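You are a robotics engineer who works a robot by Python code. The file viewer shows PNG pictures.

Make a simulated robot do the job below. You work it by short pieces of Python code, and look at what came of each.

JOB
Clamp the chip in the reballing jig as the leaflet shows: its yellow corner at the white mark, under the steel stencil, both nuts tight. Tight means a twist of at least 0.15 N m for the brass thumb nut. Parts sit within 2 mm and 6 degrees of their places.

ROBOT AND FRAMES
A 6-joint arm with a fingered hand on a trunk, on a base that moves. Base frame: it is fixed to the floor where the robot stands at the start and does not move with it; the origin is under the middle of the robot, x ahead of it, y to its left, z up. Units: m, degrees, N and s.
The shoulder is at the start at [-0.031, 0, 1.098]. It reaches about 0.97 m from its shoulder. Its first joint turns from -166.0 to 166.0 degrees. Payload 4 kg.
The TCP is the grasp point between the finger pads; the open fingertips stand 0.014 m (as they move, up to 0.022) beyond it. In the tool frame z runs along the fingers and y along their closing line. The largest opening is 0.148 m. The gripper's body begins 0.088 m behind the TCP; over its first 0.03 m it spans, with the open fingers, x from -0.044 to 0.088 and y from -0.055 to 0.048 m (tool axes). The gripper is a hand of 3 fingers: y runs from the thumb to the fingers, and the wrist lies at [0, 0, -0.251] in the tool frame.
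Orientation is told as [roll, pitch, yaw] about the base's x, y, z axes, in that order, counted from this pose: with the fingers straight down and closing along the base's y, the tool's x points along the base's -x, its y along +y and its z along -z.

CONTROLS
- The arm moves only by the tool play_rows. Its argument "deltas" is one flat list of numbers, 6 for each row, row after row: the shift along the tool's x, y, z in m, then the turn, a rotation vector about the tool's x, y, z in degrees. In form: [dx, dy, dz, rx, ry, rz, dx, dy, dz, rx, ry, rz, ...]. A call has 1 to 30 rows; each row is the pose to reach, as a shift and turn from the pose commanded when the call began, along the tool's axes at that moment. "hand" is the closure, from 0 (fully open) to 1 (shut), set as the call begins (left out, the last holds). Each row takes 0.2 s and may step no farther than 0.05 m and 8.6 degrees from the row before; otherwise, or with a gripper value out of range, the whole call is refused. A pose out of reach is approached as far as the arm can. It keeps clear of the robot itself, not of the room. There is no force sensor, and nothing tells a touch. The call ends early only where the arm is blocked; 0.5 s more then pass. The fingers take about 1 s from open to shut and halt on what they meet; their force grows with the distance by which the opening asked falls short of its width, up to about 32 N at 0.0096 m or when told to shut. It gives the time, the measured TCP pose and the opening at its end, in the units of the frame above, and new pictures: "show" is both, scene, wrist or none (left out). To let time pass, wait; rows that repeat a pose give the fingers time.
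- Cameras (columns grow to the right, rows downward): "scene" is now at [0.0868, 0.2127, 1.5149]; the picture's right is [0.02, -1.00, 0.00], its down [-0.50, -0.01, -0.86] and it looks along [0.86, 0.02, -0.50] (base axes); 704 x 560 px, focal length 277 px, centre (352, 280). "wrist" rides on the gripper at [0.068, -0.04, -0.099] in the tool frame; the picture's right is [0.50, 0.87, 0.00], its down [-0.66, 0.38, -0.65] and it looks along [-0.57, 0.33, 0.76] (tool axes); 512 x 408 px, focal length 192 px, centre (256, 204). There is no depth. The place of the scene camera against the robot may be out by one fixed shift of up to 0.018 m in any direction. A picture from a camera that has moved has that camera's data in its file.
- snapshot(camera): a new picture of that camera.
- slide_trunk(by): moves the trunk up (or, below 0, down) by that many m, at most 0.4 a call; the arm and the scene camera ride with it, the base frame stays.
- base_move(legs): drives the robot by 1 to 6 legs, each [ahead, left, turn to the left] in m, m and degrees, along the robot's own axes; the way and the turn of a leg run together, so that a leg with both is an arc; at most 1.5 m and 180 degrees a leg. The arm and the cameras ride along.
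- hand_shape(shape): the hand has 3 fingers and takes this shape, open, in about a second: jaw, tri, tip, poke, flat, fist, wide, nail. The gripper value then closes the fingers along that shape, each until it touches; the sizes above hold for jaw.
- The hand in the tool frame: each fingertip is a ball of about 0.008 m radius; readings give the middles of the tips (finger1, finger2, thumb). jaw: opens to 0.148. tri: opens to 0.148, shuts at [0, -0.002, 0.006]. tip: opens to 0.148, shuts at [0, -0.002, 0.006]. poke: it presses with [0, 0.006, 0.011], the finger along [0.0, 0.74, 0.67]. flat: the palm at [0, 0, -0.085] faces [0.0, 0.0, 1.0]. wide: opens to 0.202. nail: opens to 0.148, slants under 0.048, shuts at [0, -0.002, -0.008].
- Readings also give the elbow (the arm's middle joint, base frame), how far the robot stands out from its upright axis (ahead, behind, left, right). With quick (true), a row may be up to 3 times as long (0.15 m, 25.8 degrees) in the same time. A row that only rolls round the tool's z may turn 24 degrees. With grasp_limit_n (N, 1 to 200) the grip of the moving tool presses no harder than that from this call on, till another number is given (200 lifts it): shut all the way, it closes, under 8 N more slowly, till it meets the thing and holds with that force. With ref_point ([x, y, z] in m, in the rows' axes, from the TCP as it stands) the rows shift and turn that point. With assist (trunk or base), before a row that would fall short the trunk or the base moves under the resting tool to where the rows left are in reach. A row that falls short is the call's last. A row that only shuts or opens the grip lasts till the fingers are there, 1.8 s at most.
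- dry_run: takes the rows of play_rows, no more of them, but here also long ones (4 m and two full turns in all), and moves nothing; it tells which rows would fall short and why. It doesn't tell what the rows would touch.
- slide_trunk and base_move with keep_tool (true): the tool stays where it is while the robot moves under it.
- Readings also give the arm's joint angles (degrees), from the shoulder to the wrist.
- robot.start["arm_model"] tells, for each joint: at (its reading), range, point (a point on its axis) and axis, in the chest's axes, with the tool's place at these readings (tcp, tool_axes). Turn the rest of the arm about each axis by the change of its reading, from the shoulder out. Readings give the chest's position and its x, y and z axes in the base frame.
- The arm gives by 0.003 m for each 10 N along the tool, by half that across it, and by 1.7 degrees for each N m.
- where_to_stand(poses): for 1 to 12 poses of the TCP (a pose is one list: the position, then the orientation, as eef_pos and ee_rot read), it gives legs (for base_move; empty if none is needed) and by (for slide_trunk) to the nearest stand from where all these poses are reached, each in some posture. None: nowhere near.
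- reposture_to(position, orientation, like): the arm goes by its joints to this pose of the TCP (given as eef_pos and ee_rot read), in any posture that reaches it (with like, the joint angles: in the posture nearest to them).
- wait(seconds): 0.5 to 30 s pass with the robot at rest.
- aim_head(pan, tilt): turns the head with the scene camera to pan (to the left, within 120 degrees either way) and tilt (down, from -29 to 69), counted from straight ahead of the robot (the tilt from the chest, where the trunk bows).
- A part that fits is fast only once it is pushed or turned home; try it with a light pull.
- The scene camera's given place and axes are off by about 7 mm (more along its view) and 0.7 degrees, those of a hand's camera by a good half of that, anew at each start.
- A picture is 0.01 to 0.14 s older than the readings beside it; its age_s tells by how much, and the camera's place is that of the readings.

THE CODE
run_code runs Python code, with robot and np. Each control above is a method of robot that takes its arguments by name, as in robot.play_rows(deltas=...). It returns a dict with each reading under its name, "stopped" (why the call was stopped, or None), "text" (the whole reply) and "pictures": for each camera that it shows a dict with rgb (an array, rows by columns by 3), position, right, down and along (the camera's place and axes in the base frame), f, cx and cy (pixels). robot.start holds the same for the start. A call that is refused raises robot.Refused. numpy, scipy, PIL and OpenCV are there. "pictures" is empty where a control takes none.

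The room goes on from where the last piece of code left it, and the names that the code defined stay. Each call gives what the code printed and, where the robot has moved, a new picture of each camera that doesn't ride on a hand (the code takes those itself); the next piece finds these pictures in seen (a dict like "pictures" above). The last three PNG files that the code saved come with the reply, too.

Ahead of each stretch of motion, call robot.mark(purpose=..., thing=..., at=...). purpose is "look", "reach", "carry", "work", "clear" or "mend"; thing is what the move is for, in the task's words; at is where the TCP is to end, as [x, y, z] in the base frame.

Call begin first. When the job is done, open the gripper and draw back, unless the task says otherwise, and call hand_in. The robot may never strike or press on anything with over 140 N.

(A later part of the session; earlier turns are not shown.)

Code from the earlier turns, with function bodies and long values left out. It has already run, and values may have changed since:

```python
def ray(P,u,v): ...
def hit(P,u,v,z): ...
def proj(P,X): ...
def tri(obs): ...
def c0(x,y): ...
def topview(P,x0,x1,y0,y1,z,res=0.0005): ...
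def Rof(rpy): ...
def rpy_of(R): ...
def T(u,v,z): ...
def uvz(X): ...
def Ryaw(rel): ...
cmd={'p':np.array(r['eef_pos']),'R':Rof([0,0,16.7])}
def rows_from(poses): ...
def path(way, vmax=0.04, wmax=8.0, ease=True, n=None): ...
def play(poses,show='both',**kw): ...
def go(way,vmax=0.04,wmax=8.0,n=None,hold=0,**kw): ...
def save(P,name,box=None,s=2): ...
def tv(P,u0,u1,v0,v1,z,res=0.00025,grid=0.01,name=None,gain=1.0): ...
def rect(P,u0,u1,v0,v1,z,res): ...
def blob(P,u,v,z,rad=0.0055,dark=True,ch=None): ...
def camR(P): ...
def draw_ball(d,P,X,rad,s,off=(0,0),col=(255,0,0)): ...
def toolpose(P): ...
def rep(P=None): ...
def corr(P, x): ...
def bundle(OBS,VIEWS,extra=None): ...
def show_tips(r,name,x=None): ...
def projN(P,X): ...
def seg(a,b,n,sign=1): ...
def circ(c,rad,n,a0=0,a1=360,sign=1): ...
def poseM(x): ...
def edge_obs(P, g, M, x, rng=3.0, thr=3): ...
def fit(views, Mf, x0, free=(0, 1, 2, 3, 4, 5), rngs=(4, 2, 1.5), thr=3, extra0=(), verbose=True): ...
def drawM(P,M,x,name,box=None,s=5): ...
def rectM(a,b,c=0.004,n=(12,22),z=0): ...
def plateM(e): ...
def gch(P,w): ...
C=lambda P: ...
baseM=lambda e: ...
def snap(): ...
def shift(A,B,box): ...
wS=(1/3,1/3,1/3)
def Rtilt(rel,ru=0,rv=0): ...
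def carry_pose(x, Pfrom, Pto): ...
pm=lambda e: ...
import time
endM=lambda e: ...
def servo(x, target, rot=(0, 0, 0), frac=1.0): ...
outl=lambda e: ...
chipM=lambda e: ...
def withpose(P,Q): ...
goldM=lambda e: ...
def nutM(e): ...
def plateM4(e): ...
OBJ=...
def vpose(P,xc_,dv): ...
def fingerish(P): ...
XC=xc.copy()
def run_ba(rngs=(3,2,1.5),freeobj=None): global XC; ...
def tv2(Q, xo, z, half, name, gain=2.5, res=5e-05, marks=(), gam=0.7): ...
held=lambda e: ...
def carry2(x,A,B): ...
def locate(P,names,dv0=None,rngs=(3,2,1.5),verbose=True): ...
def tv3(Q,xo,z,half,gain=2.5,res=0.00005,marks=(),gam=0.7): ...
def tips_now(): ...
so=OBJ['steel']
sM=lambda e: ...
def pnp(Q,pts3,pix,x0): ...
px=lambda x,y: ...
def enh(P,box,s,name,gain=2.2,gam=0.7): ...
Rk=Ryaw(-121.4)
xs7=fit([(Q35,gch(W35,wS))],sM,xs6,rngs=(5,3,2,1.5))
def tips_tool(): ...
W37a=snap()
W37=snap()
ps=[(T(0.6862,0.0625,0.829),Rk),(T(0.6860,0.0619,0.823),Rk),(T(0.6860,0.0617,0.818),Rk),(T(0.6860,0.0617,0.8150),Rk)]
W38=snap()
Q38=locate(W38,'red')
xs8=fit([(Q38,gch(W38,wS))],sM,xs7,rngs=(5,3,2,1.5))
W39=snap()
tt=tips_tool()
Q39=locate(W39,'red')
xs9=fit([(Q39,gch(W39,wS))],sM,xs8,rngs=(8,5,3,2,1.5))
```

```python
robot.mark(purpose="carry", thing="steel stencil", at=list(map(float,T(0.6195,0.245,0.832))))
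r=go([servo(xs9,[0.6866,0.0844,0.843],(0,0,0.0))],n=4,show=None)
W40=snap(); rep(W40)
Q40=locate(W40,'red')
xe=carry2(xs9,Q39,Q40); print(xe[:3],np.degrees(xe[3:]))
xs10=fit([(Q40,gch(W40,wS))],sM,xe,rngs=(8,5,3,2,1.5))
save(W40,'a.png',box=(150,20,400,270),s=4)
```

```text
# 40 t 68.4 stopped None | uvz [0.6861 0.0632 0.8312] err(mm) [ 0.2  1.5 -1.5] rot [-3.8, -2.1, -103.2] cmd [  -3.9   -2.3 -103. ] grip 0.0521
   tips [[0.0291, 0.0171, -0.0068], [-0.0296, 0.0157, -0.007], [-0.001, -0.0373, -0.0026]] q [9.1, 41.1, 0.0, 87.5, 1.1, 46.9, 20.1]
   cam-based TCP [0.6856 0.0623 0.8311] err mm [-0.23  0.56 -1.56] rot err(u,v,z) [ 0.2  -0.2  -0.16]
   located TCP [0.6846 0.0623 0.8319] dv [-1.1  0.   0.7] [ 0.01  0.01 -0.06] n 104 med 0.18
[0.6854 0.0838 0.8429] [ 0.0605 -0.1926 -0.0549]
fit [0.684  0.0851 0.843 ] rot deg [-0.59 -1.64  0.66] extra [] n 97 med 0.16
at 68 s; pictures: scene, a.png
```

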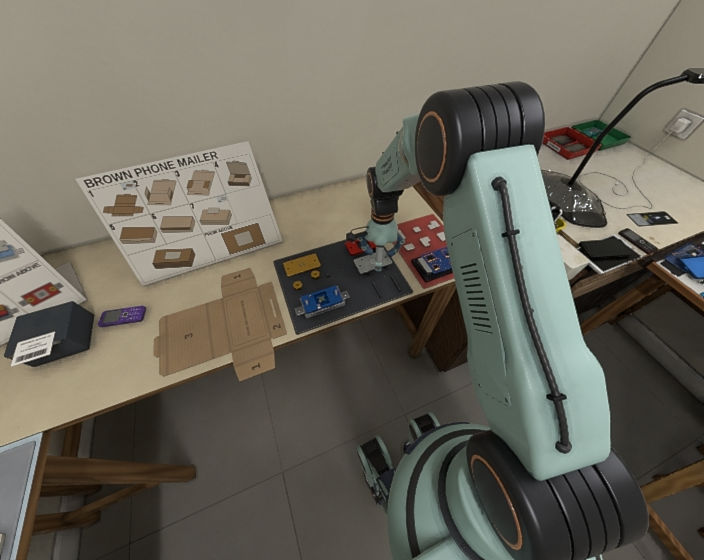

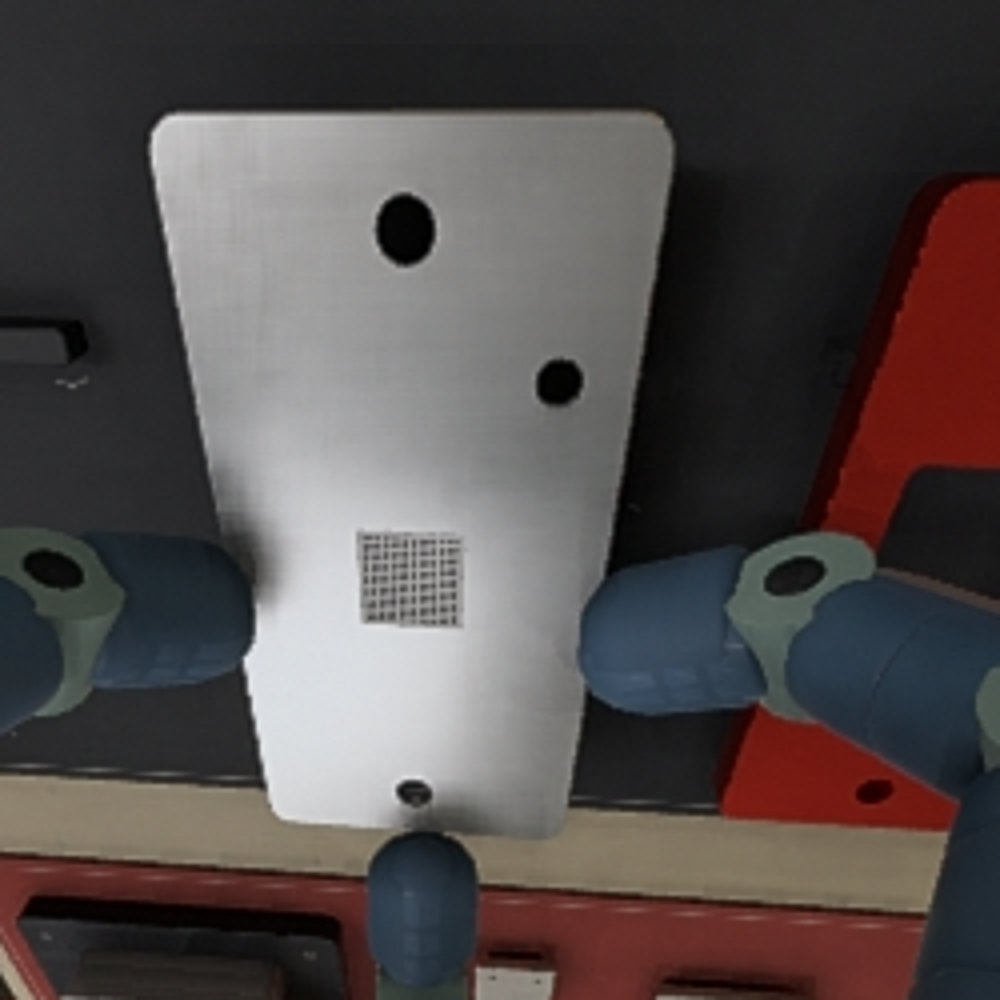

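```python
r=robot.wait(seconds=1.0); print(r['fingertips'],r['t'])
W41=snap(); rep(W41)
Q41=locate(W41,'red')
xe=carry2(xs10,Q40,Q41); print(xe[:3],np.degrees(xe[3:]))
xs11=fit([(Q41,gch(W41,wS))],sM,xe,rngs=(5,3,2,1.5))
save(W41,'a.png',box=(150,20,400,270),s=4)
```

```text
[[0.0291, 0.0171, -0.0068], [-0.0296, 0.0157, -0.007], [-0.001, -0.0373, -0.0026]] 69.4
   cam-based TCP [0.6857 0.0622 0.8312] err mm [-0.2   0.54 -1.45] rot err(u,v,z) [ 0.19 -0.22 -0.17]
   located TCP [0.6844 0.0623 0.8319] dv [-1.2  0.   0.7] [ 0.    0.02 -0.06] n 103 med 0.17
[0.6839 0.0851 0.8431] [-0.6081 -1.6549  0.6505]
fit [0.6839 0.0851 0.8431] rot deg [-0.6  -1.54  0.65] extra [] n 96 med 0.18
at 69 s; pictures: scene, a.png
```

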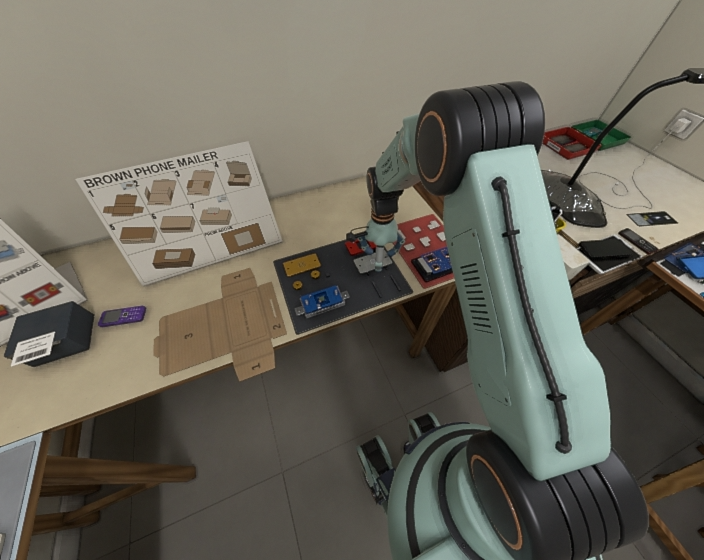

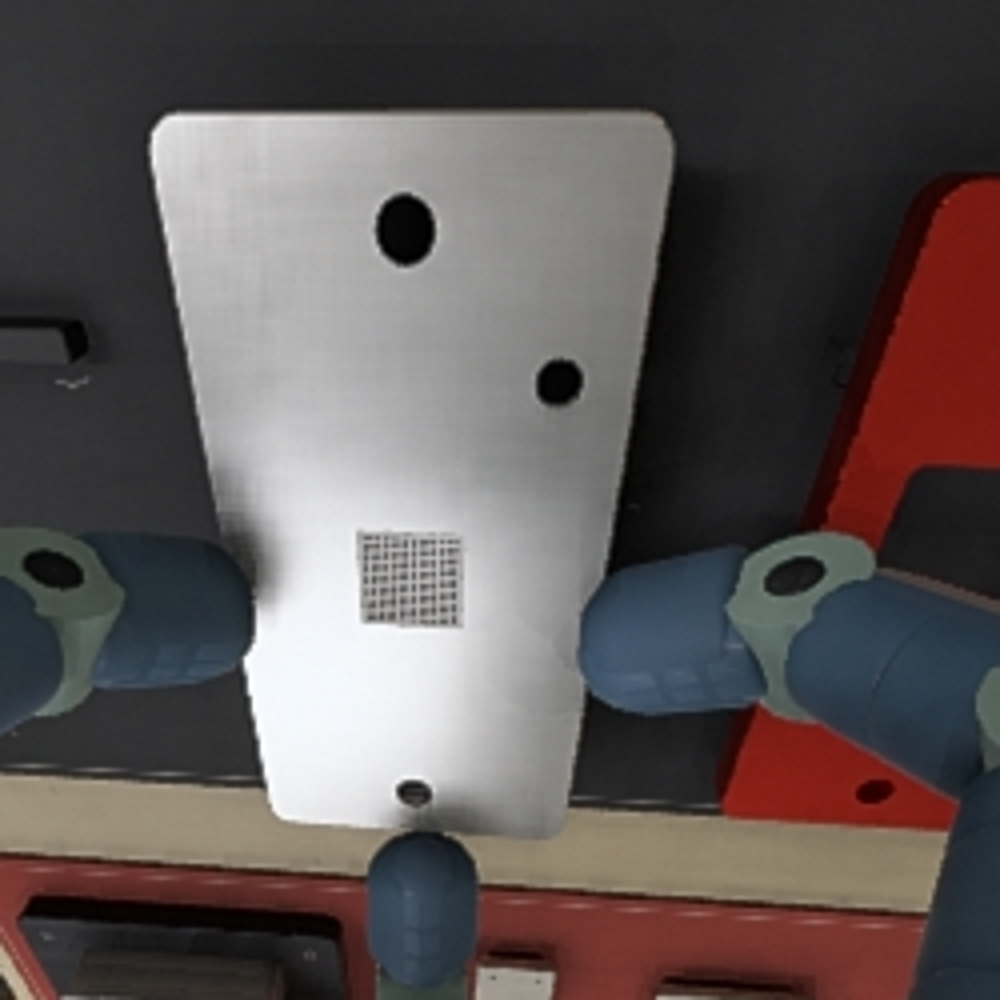

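```python
xbs=OBJ['base']['x']
yb=np.degrees(xbs[5])
def hp(x,u,v,z,yaw=yb): return servo(x,[u,v,z],(0,0,yaw))
way=[hp(xs11,0.680,0.095,0.862),hp(xs11,0.660,0.150,0.872),hp(xs11,0.626,0.250,0.871),hp(xs11,xbs[0],xbs[1],0.8605)]
r=go(way,vmax=0.024,show=None)
W42=snap(); rep(W42)
Q42=locate(W42,'base nut1 nut2 gold red')
xe=carry2(xs11,Q41,Q42); print(xe[:3],np.degrees(xe[3:]))
xs12=fit([(Q42,gch(W42,wS))],sM,xe,rngs=(3,2,1.5))
studs=circ((0,0.042,0.023),0.002,12)+circ((0,-0.042,0.023),0.002,12)
drawM(Q42,rectM(0.0297,0.056,c=0.001)+studs,xbs,'a.png',box=(170,0,340,240),s=5)
save(W42,'b.png',s=2.5)
```

```text
# 41 t 71.9 stopped None | uvz [0.622  0.2442 0.8491] err(mm) [ 0.   0.5 -0.7] rot [-5.7, -2.4, -103.7] cmd [  -5.6   -2.5 -103.3] grip 0.0521
   tips [[0.0291, 0.0171, -0.0068], [-0.0296, 0.0157, -0.007], [-0.001, -0.0373, -0.0026]] q [-10.1, 33.3, 0.0, 100.8, 0.4, 43.1, 40.1]
   cam-based TCP [0.6207 0.2457 0.8481] err mm [-1.25  1.97 -1.7 ] rot err(u,v,z) [ 0.2   0.14 -0.29]
   located TCP [0.6208 0.2445 0.8484] dv [ 0.1 -1.2  0.3] [-0.13  0.01  0.03] n 149 med 0.17
[0.6208 0.2673 0.8598] [-0.1179  0.3481  0.2075]
fit [0.6208 0.2673 0.8597] rot deg [-0.1   0.7   0.13] extra [] n 99 med 0.13
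at 72 s; pictures: scene, a.png, b.png
```

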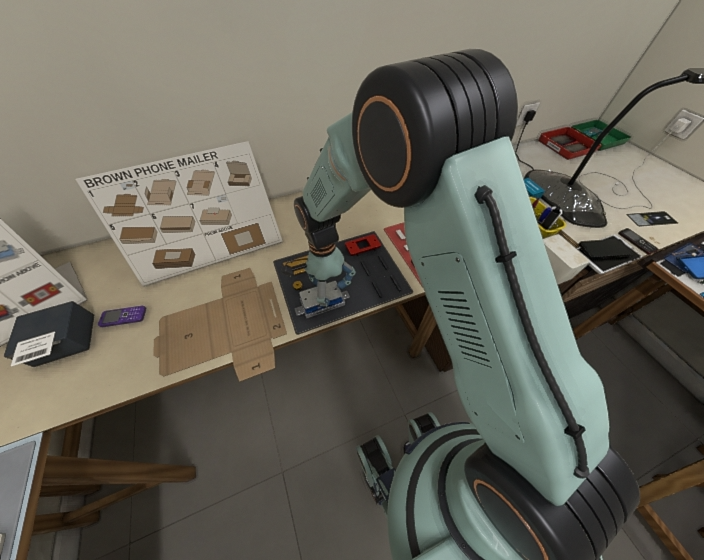

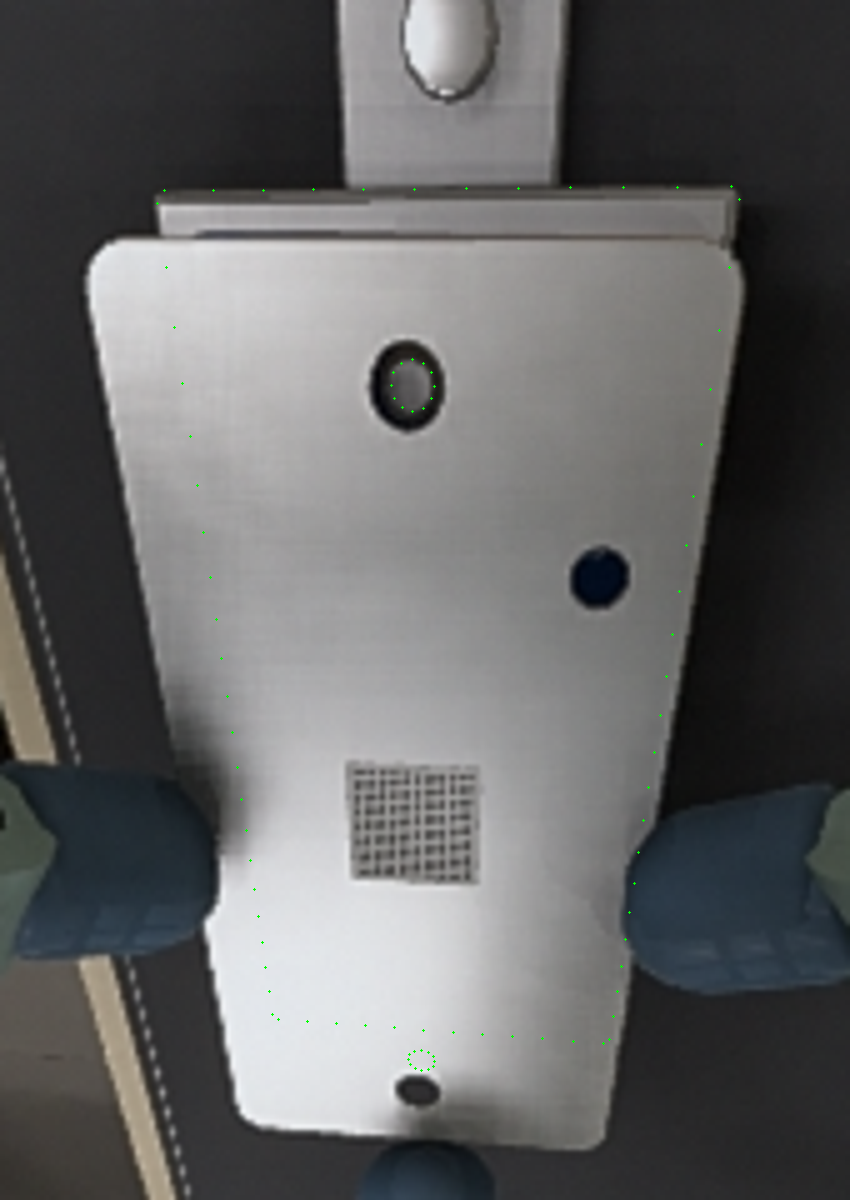

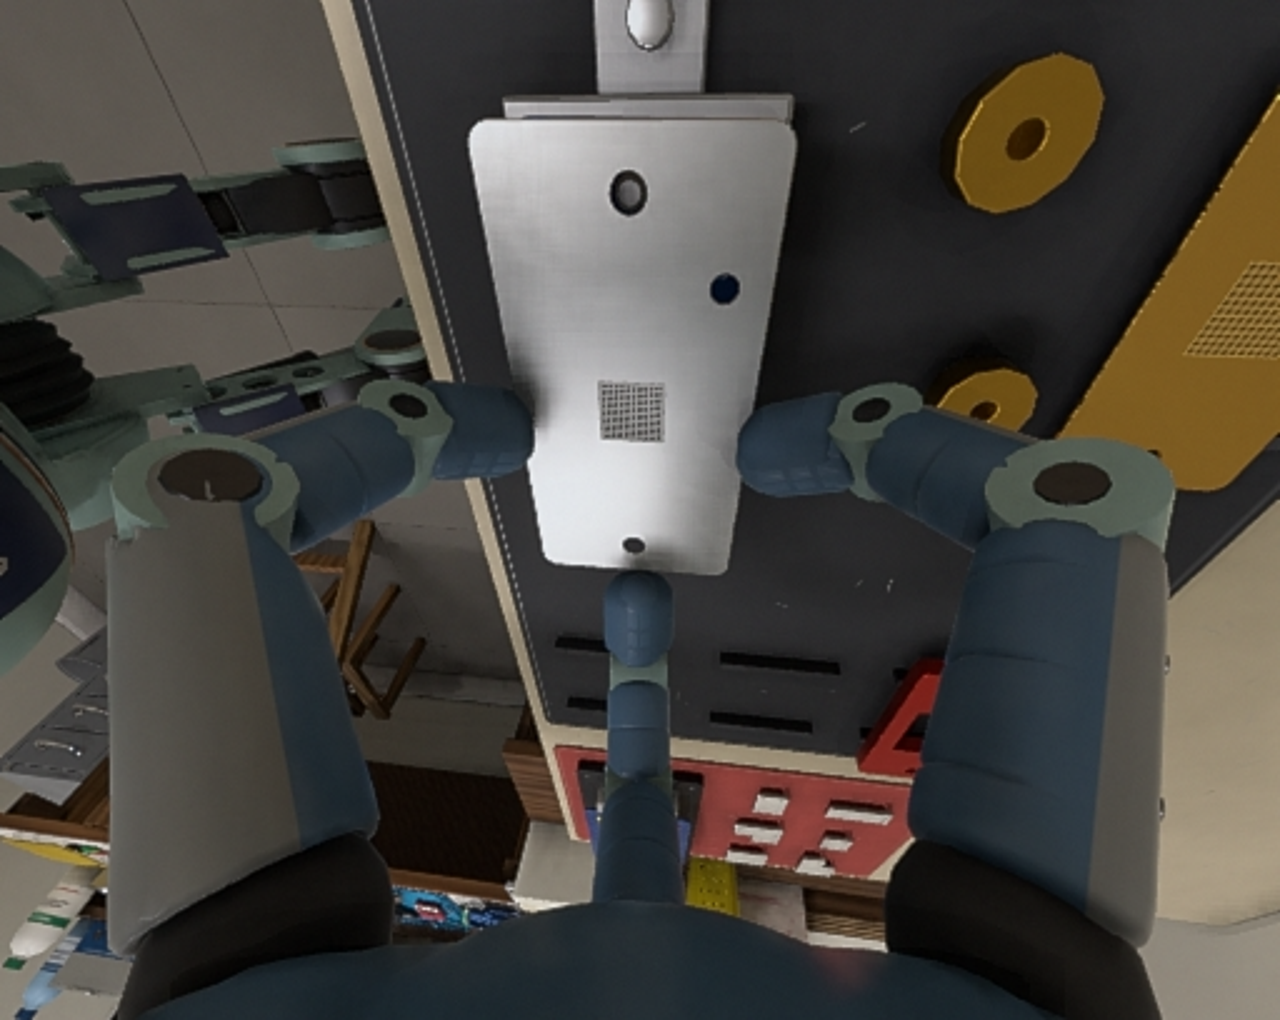

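```python
r=go([servo(xs12,[xbs[0],xbs[1]+0.0001,0.8495],(0,0.3,yb))],n=3,show=None)
W43=snap(); rep(W43)
Q43=locate(W43,'base nut1 nut2 gold red')
xe=carry2(xs12,Q42,Q43); print(xe[:3],np.degrees(xe[3:]))
sO=lambda e:rectM(so['x'][6],so['x'][7])
xs13=fit([(Q43,gch(W43,wS))],sM,xe,rngs=(3,2,1.5))
save(W43,'a.png',box=(170,0,340,250),s=5)
```

```text
# 42 t 72.9 stopped None | uvz [0.6222 0.2443 0.8383] err(mm) [ 0.5  0.7 -1.2] rot [-5.4, -2.4, -103.1] cmd [  -5.3   -2.2 -103.2] grip 0.0521
   tips [[0.0291, 0.0171, -0.0068], [-0.0296, 0.0157, -0.007], [-0.001, -0.0373, -0.0026]] q [-10.1, 34.2, 0.0, 101.3, 0.0, 41.3, 40.0]
   cam-based TCP [0.6209 0.2452 0.838 ] err mm [-0.79  1.6  -1.53] rot err(u,v,z) [-0.03  0.1   0.1 ]
   located TCP [0.6206 0.2443 0.838 ] dv [-0.3 -0.9  0. ] [-0.11 -0.03  0.04] n 155 med 0.18
[0.6204 0.2671 0.8493] [-0.2064  0.2238  0.6254]
fit [0.6204 0.2672 0.8494] rot deg [-0.13 -0.02  0.54] extra [] n 91 med 0.14
at 73 s; pictures: scene, a.png
```

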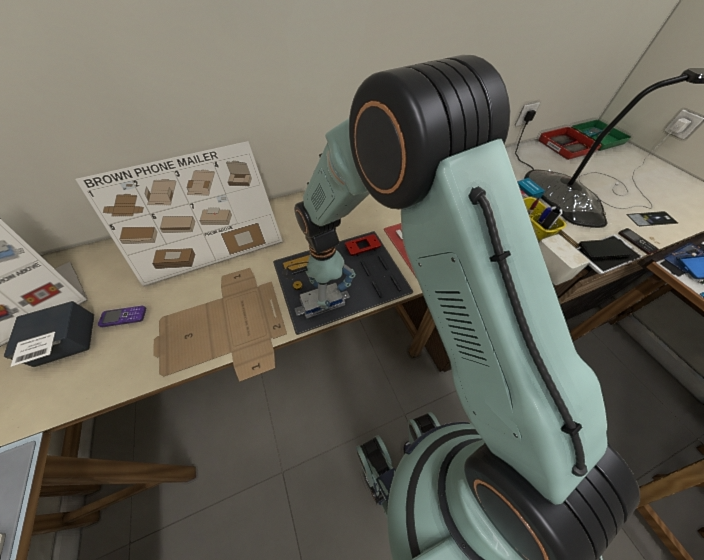

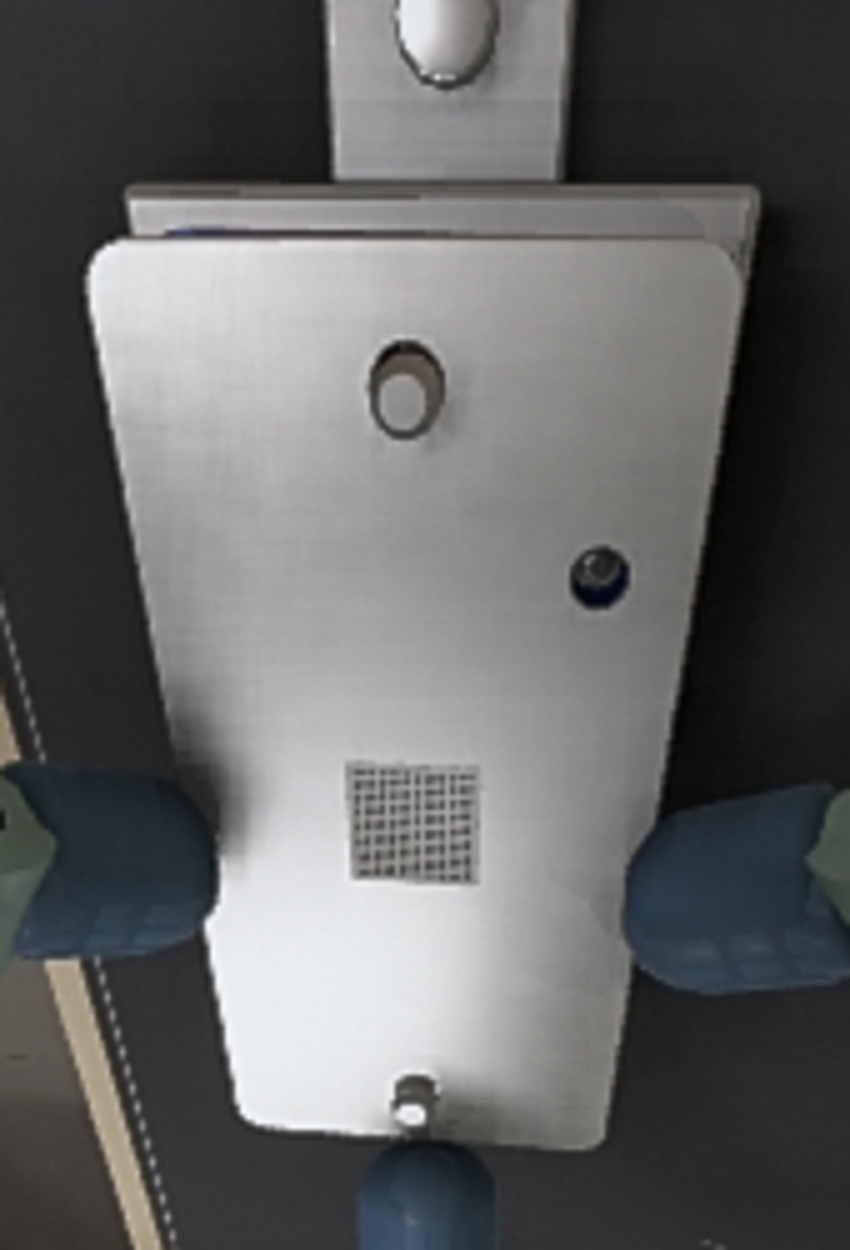

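```python
r=go([(cmd['p']+T(0,0,-0.0068),cmd['R'])],n=2,show=None)
W44=snap(); rep(W44)
Q44=locate(W44,'base nut1 nut2 gold red')
xe=carry2(xs13,Q43,Q44); print(xe[:3],np.degrees(xe[3:]))
xs14=fit([(Q44,gch(W44,wS))],sM,xe,rngs=(3,2,1.5))
save(W44,'a.png',box=(170,0,340,250),s=4)
if abs(xs14[2]-xe[2])<0.001 and xs14[2]<0.844:
    robot.mark(purpose="clear", thing="steel stencil", at=list(map(float,cmd['p']+T(0,0,0.04))))
    p_=cmd['p'].copy(); R_=cmd['R']
    r=play([(p_+T(0,0,0.001),R_),(p_+T(0,0,0.003),R_),(p_+T(0,0,0.003),R_)],hand=0.47,show=None)
    W45=snap(); rep(W45); save(W45,'b.png',box=(150,0,370,260),s=4)
```

```text
# 43 t 73.7 stopped None | uvz [0.6214 0.2446 0.8321] err(mm) [-0.3  1.  -0.6] rot [-5.4, -2.4, -103.1] cmd [  -5.3   -2.2 -103.2] grip 0.052
   tips [[0.0291, 0.0171, -0.0068], [-0.0296, 0.0157, -0.007], [-0.001, -0.0373, -0.0026]] q [-10.1, 35.0, 0.0, 101.2, 0.0, 40.6, 40.0]
   cam-based TCP [0.6222 0.2447 0.831 ] err mm [ 0.54  1.07 -1.71] rot err(u,v,z) [-0.12  0.1   0.16]
   located TCP [0.6221 0.2444 0.8293] dv [-0.2 -0.3 -1.7] [-0.28 -0.3  -0.16] n 137 med 0.22
[0.6218 0.2673 0.8405] [-0.3904 -0.2895  0.4018]
fit [0.6217 0.2672 0.8404] rot deg [-0.54 -0.51  0.56] extra [] n 90 med 0.2
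# 44 t 74.8 stopped None | uvz [0.6217 0.244  0.8352] err(mm) [ 0.   0.4 -0.5] rot [-5.3, -2.4, -103.1] cmd [  -5.3   -2.2 -103.2] grip 0.08
   tips [[0.0416, 0.0244, 0.0064], [-0.0414, 0.0244, 0.0057], [-0.0003, -0.0467, 0.006]] q [-10.1, 34.7, 0.0, 101.2, 0.0, 40.9, 39.9]
   cam-based TCP [0.6221 0.2448 0.8329] err mm [ 0.35  1.2  -2.83] rot err(u,v,z) [-0.04  0.03  0.16]
at 75 s; pictures: scene, a.png, b.png
```

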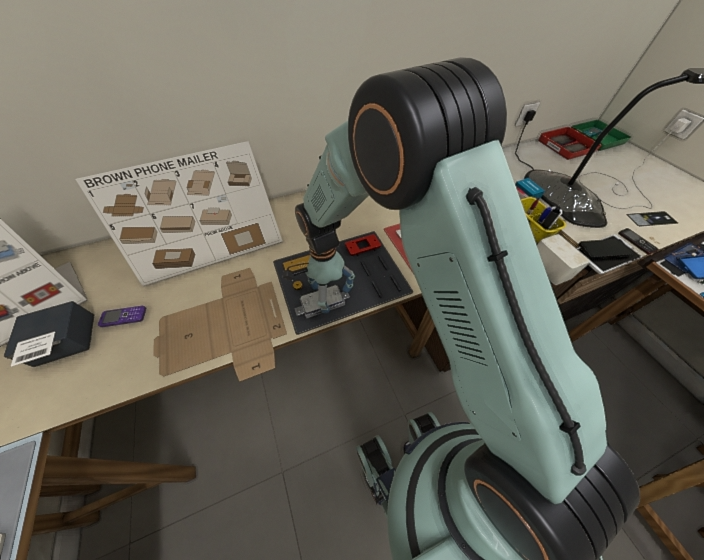

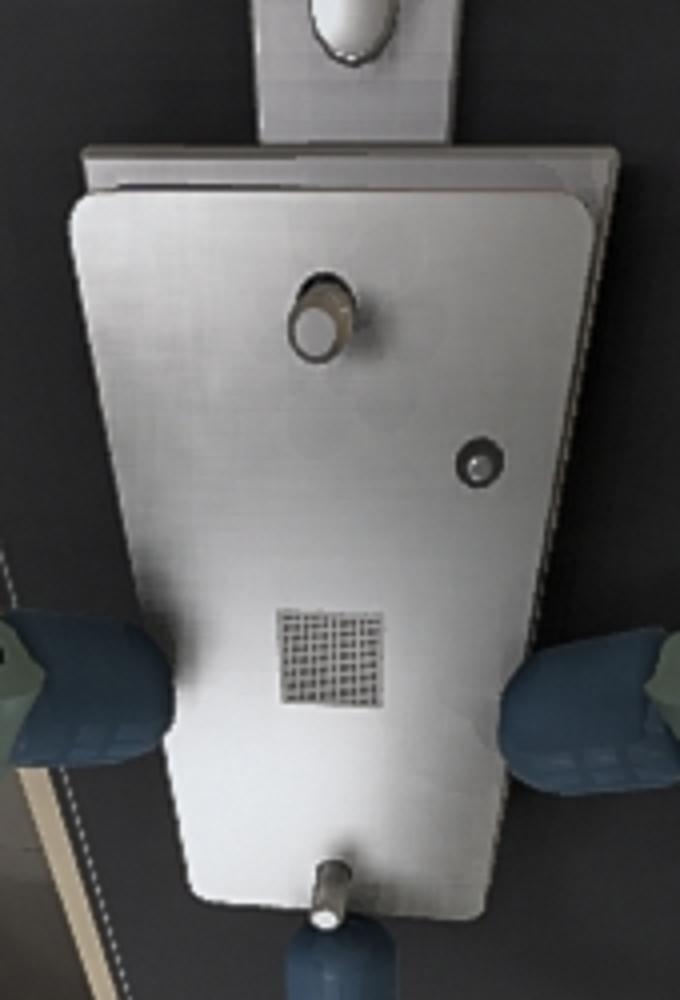

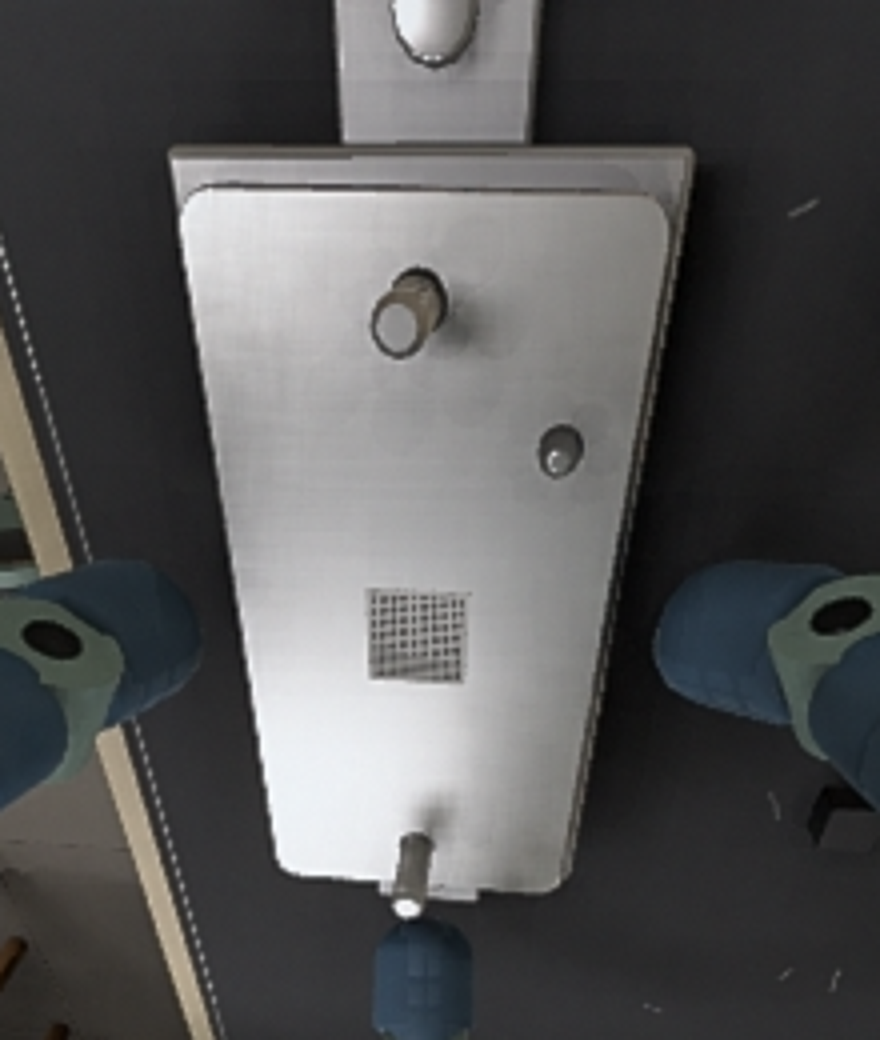

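```python
r=go([(cmd['p']+T(0,0,0.018),cmd['R']),(T(0.624,0.240,0.872),Ryaw(-120))],vmax=0.015,show=None)
robot.mark(purpose="reach", thing="red top frame", at=list(map(float,T(0.7695,0.058,0.8185))))
r=robot.hand_shape(shape='jaw')
W46=snap(); rep(W46)
Q46=locate(W46,'base nut1 nut2 gold red')
xs15=fit([(Q46,gch(W46,wS))],lambda e:sM(e)[:68],np.array([0.6205,0.2671,0.8387,0,0,0]),rngs=(2,1.5))
save(W46,'a.png',box=(170,0,340,230),s=5)
Rk=Ryaw(-119.75)
r=go([(T(0.700,0.150,0.874),Rk),(T(0.760,0.070,0.856),Rk),(T(0.7692,0.0575,0.838),Rk)],vmax=0.04,hand=0.45,grasp_limit_n=12,show=None)
W47=snap(); rep(W47)
Q47=locate(W47,'red')
save(W47,'b.png',s=2.5)
```

```text
# 45 t 76.0 stopped None | uvz [0.6248 0.2396 0.8712] err(mm) [ 0.8 -0.4 -0.8] rot [0.0, 0.0, -103.2] cmd [   0.     0.  -103.4] grip 0.0789
   tips [[0.0416, 0.0244, 0.0064], [-0.0414, 0.0244, 0.0057], [-0.0003, -0.0467, 0.006]] q [-10.5, 28.1, 0.0, 106.0, -2.6, 37.1, 42.4]
   cam-based TCP [0.626  0.2399 0.871 ] err mm [ 2.02 -0.06 -0.99] rot err(u,v,z) [-0.01  0.01  0.24]
   located TCP [0.6249 0.2404 0.8707] dv [-1.1  0.5 -0.3] [-0.03  0.12 -0.1 ] n 280 med 0.16
fit [0.6201 0.267  0.839 ] rot deg [ 0.93 -0.36  0.12] extra [] n 65 med 0.14
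# 46 t 79.2 stopped None | uvz [0.7708 0.0583 0.8378] err(mm) [ 1.6  0.8 -0.2] rot [-0.2, 0.1, -103.3] cmd [   0.     0.  -103.2] grip 0.0807
   tips [[0.0407, 0.0233, 0.0059], [-0.0425, 0.0235, 0.0066], [0.0, -0.0491, 0.0064]] q [8.5, 49.5, 0.0, 68.3, 1.7, 53.7, 20.5]
   cam-based TCP [0.7684 0.0582 0.8361] err mm [-0.84  0.69 -1.89] rot err(u,v,z) [ 0.07  0.19 -0.11]
   located TCP [0.7704 0.0593 0.8372] dv [2.  1.1 1.1] [0.01 0.02 0.02] n 144 med 0.15
at 79 s; pictures: scene, a.png, b.png
```

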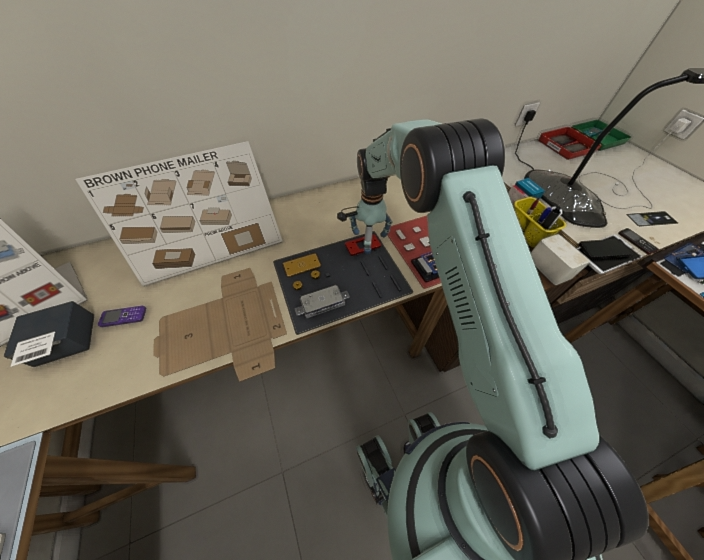

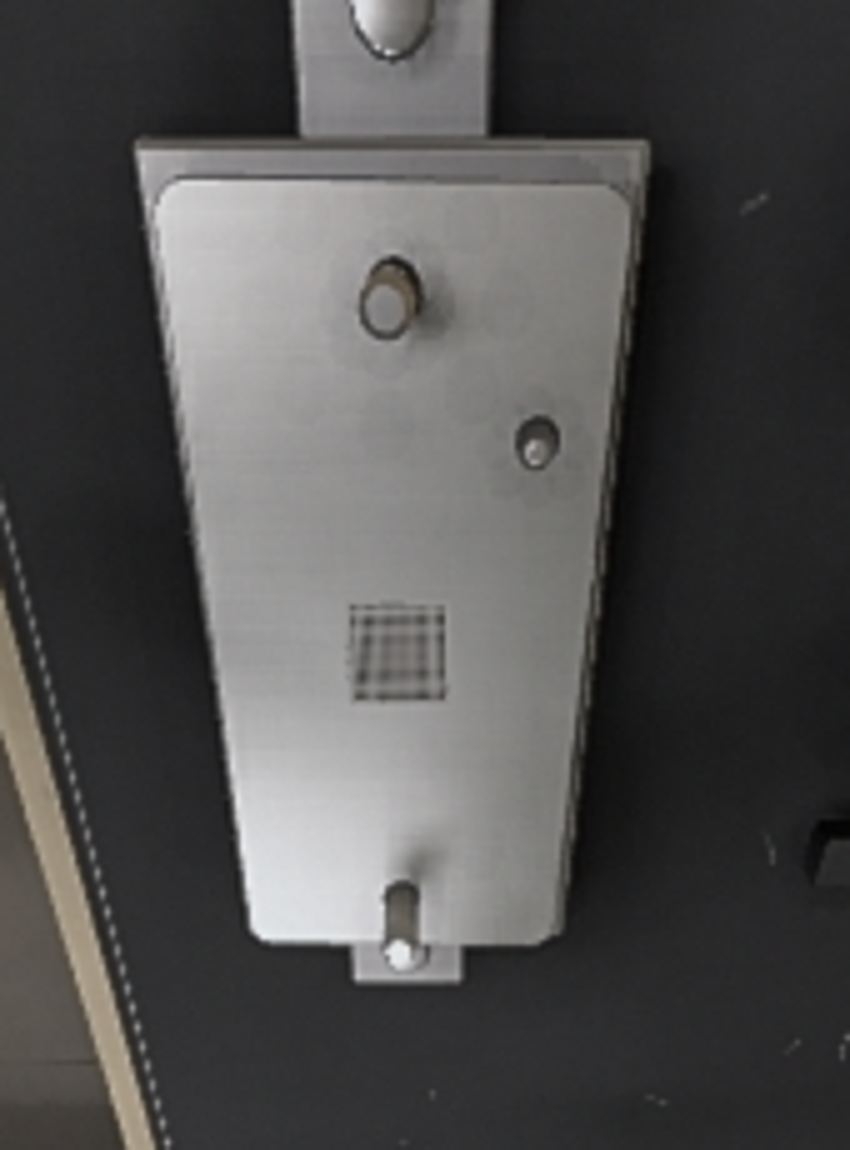

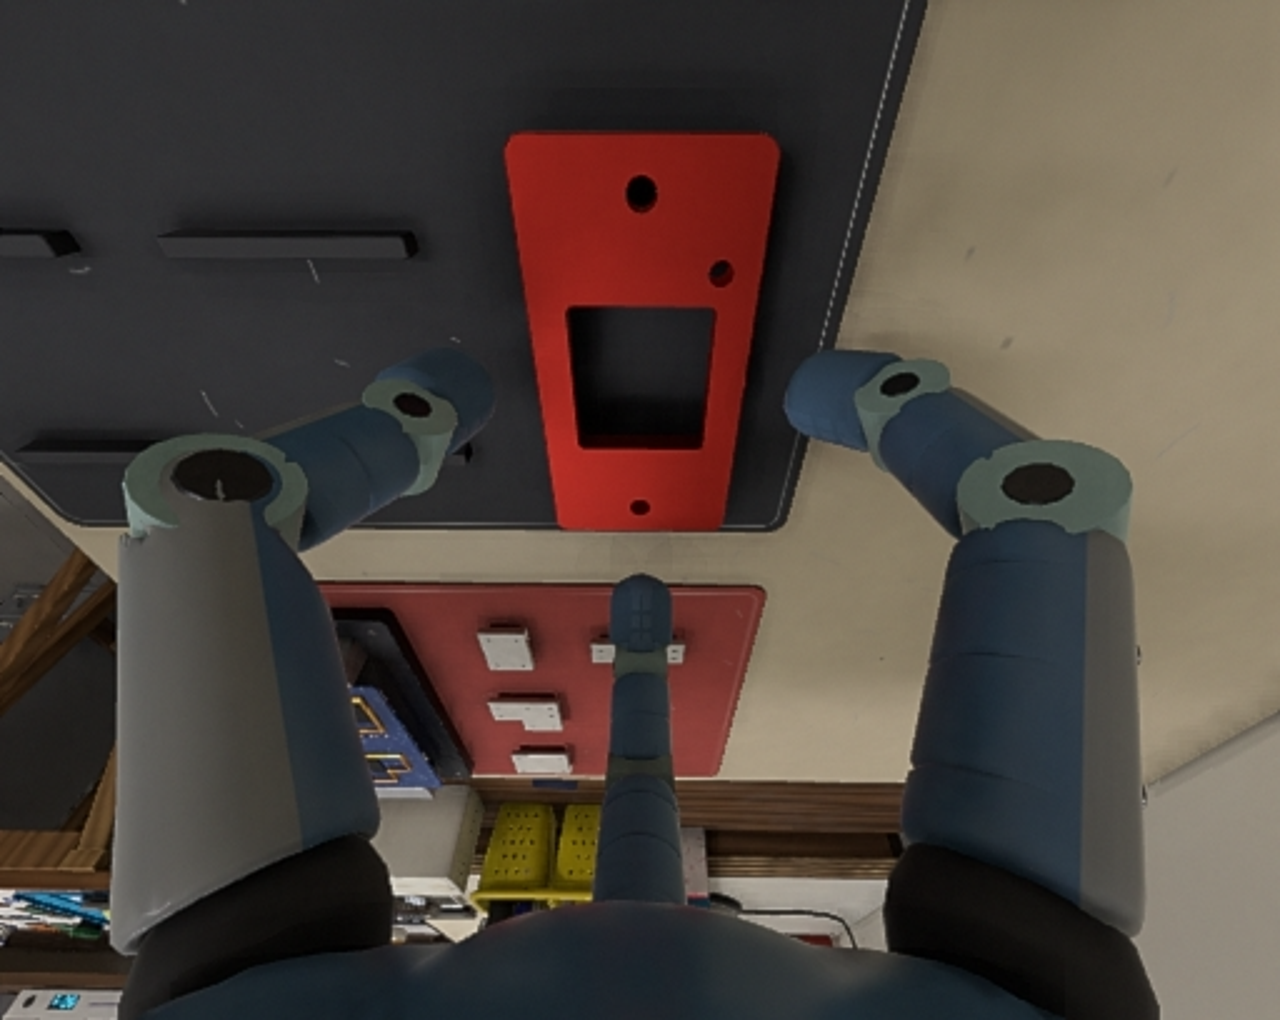

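```python
r=go([(T(0.7686,0.0568,0.8190),Rk)],vmax=0.01,show=None)
r=go([(cmd['p'],Rk)],n=1,hand=0.70,grasp_limit_n=10,show=None)
W48=snap(); rep(W48)
ro=OBJ['red']; rM=lambda e:ro['M'](ro['x'][6:]); wR=ro['w']
Q48=vpose(W48,XC,np.zeros(6))
xr1=fit([(Q48,gch(W48,wR))],rM,ro['x'][:6],rngs=(8,5,3,2,1.5))
save(W48,'a.png',box=(150,20,400,270),s=4)
```

```text
# 47 t 80.3 stopped None | uvz [0.7697 0.0557 0.8194] err(mm) [ 1.1 -1.1  0.4] rot [0.0, 0.1, -103.2] cmd [   0.     0.  -103.2] grip 0.0807
   tips [[0.0413, 0.0242, 0.0059], [-0.0425, 0.0235, 0.0066], [0.0, -0.0491, 0.0064]] q [8.6, 51.0, 0.0, 68.5, 1.7, 51.8, 20.4]
# 48 t 81.5 stopped None | uvz [0.7696 0.0557 0.8193] err(mm) [ 1.  -1.1  0.3] rot [0.0, 0.1, -103.2] cmd [   0.     0.  -103.2] grip 0.0592
   tips [[0.0325, 0.0186, 0.0058], [-0.0299, 0.0168, 0.0048], [0.0001, -0.0354, 0.0064]] q [8.7, 51.0, 0.0, 68.5, 1.7, 51.7, 20.3]
   cam-based TCP [0.7692 0.0579 0.8172] err mm [ 0.56  1.1  -1.77] rot err(u,v,z) [ 0.05  0.09 -0.06]
fit [0.7704 0.0812 0.8292] rot deg [-0.72  0.37 -0.23] extra [] n 139 med 0.31
at 82 s; pictures: scene, a.png
```

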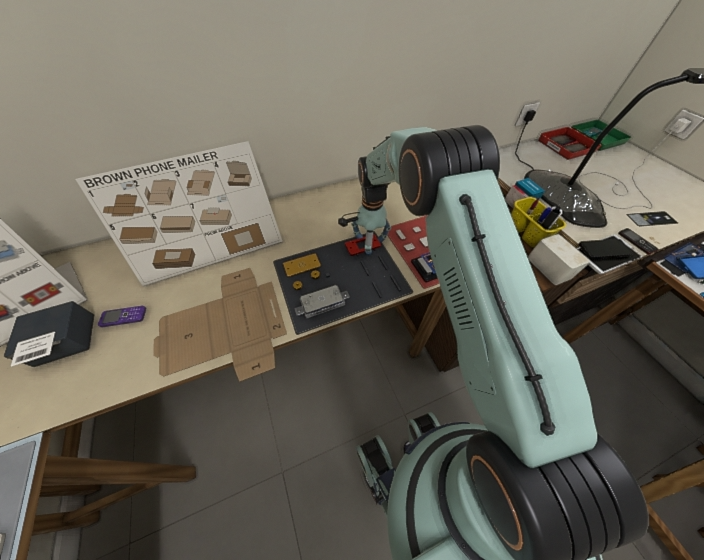

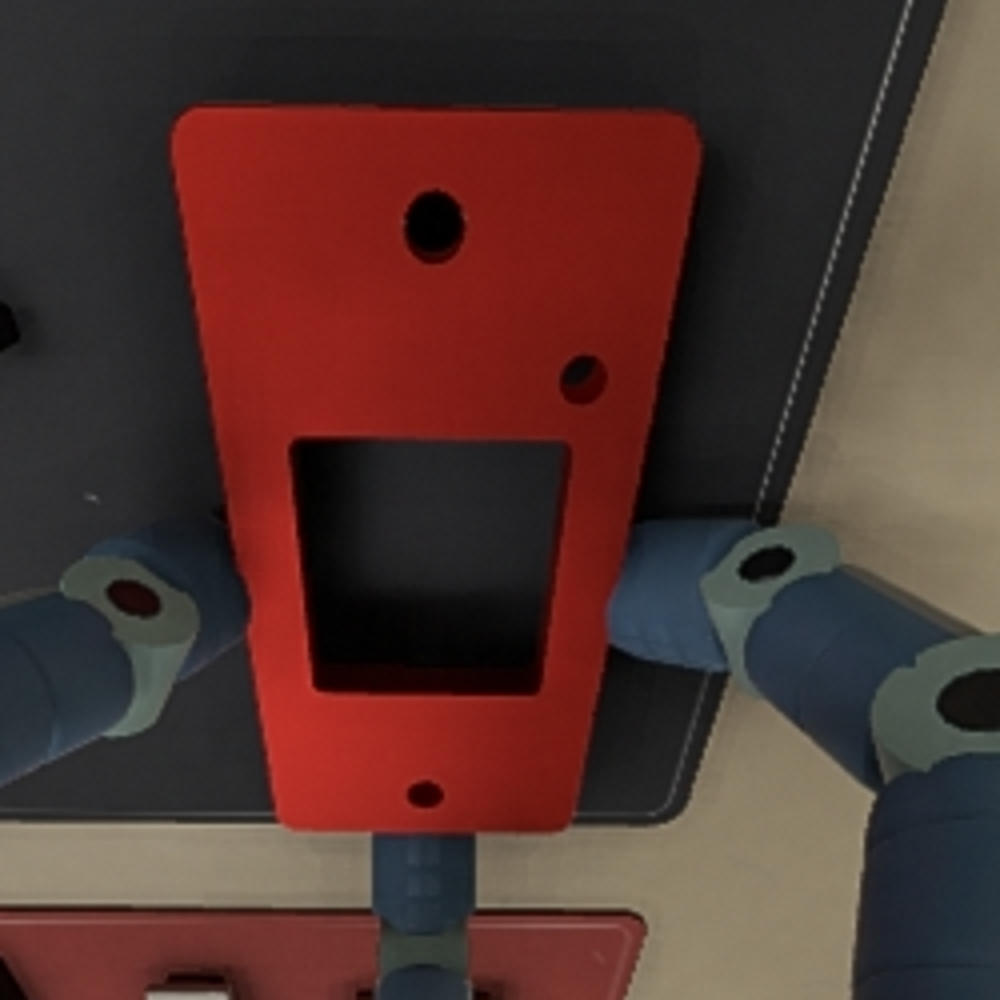

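```python
xr1=fit([(Q48,gch(W48,(1,0,-0.5)))],ro['M'],xr1,extra0=(0.027,0.052,0.0032,0.0027,0.018,0.020),rngs=(2,1.5))
rdim=xr1[6:].copy(); xr1=xr1[:6]; rM=lambda e:ro['M'](rdim); wR=(1,0,-0.5)
robot.mark(purpose="carry", thing="red top frame", at=list(map(float,T(0.6195,0.244,0.837))))
way=[hp(xr1,0.7704,0.0812,0.846),hp(xr1,0.755,0.100,0.872),hp(xr1,0.700,0.170,0.880),hp(xr1,0.630,0.255,0.877),hp(xr1,xbs[0],xbs[1],0.8665)]
r=go(way,vmax=0.03,show=None)
W49=snap(); rep(W49)
Q49=locate(W49,'base nut1 nut2 gold')
xe=carry2(xr1,Q48,Q49); print(xe[:3],np.degrees(xe[3:]))
xr2=fit([(Q49,gch(W49,wR))],rM,xe,rngs=(5,3,2,1.5))
drawM(Q49,rectM(0.0297,0.056,c=0.001)+studs,xbs,'a.png',box=(170,0,340,240),s=5)
```

```text
fit [0.7703 0.0815 0.8295] rot deg [-0.92 -0.27 -0.17] extra [0.027  0.0519 0.0032 0.0027 0.0178 0.0199] n 140 med 0.1
# 49 t 84.2 stopped None | uvz [0.6189 0.241  0.8556] err(mm) [-0.  -1.5  0. ] rot [-0.8, 0.6, -102.8] cmd [  -0.7    0.7 -102.8] grip 0.0589
   tips [[0.0328, 0.0181, 0.0052], [-0.0296, 0.016, 0.0043], [-0.0001, -0.0386, 0.0061]] q [-10.3, 29.5, 0.0, 107.3, -0.9, 34.7, 40.4]
   cam-based TCP [0.6186 0.2422 0.8545] err mm [-0.24 -0.28 -1.07] rot err(u,v,z) [ 0.17  0.06 -0.06]
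   located TCP [0.6185 0.2422 0.8541] dv [-0.1 -0.  -0.4] [-0.01  0.04  0.05] n 135 med 0.17
[0.6196 0.2656 0.8668] [0.1092 0.0134 0.2757]
fit [0.6189 0.2668 0.8665] rot deg [-0.35 -0.08  1.45] extra [] n 140 med 0.13
at 84 s; pictures: scene, a.png
```

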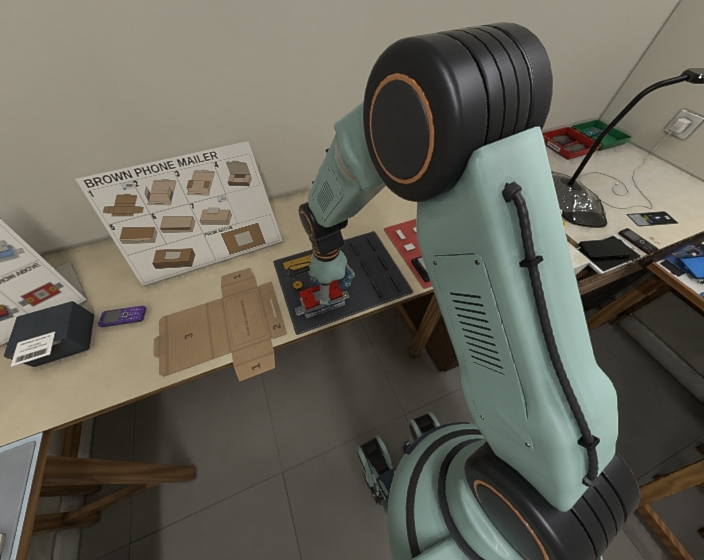

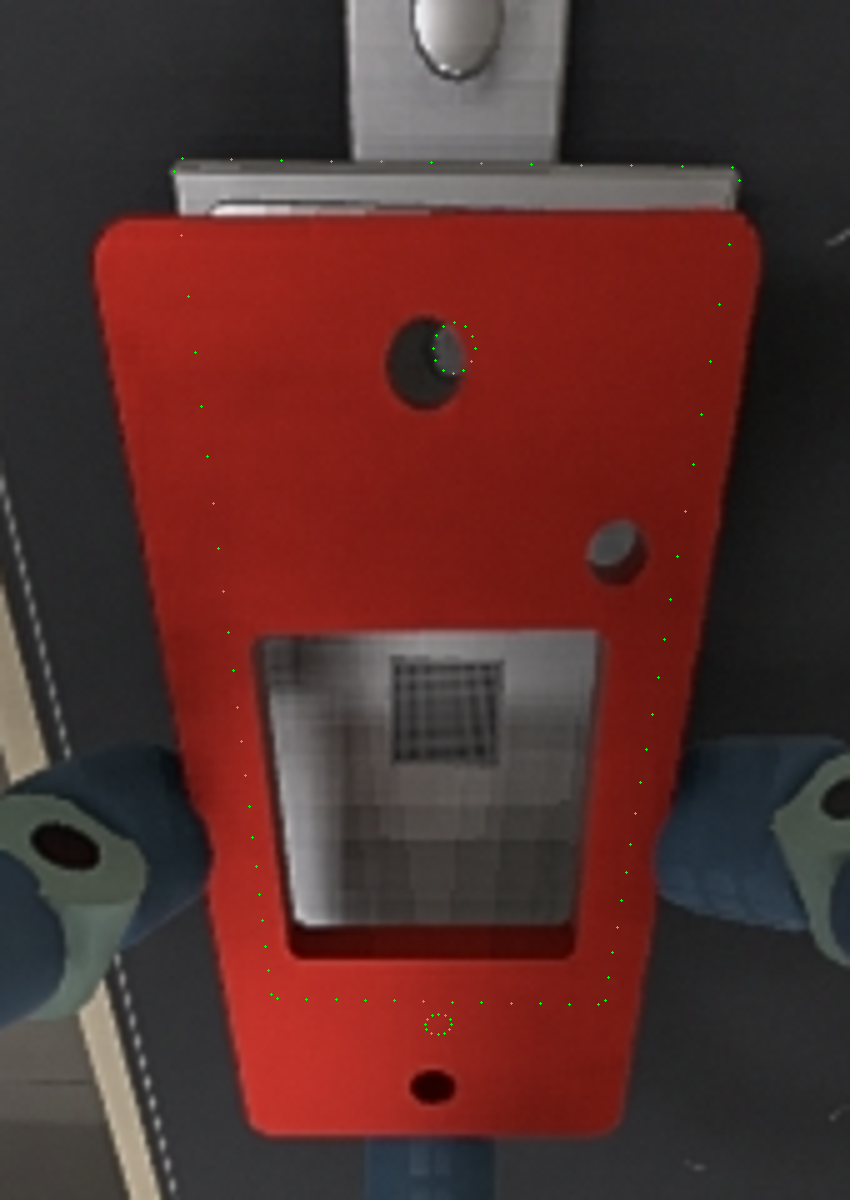

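```python
r=go([hp(xr2,xbs[0],xbs[1],0.8625)],n=2,show=None)
W50=snap(); rep(W50)
Q50=locate(W50,'base nut1 nut2 gold')
xe=carry2(xr2,Q49,Q50); print(xe[:3],np.degrees(xe[3:]))
xr3=fit([(Q50,gch(W50,wR))],rM,xe,rngs=(5,3,2,1.5))
drawM(Q50,rectM(0.0297,0.056,c=0.001)+studs,xbs,'a.png',box=(170,0,340,240),s=5)
```

```text
# 50 t 84.9 stopped None | uvz [0.6209 0.2438 0.8516] err(mm) [1.  1.  0.2] rot [-0.8, 0.7, -103.8] cmd [  -0.9    0.9 -104. ] grip 0.0589
   tips [[0.0328, 0.0181, 0.0052], [-0.0296, 0.016, 0.0043], [-0.0001, -0.0386, 0.0061]] q [-10.4, 30.2, 0.0, 106.9, -0.9, 34.4, 41.5]
   cam-based TCP [0.6198 0.2438 0.8495] err mm [-0.08  0.98 -1.91] rot err(u,v,z) [-0.17  0.07  0.28]
   located TCP [0.62   0.2437 0.8498] dv [ 0.2 -0.1  0.3] [-0.02  0.02 -0.13] n 129 med 0.17
[0.6209 0.2683 0.8622] [-0.3513 -0.007   0.3865]
fit [0.6208 0.2683 0.8622] rot deg [-0.24  0.17  0.49] extra [] n 142 med 0.11
at 85 s; pictures: scene, a.png
```

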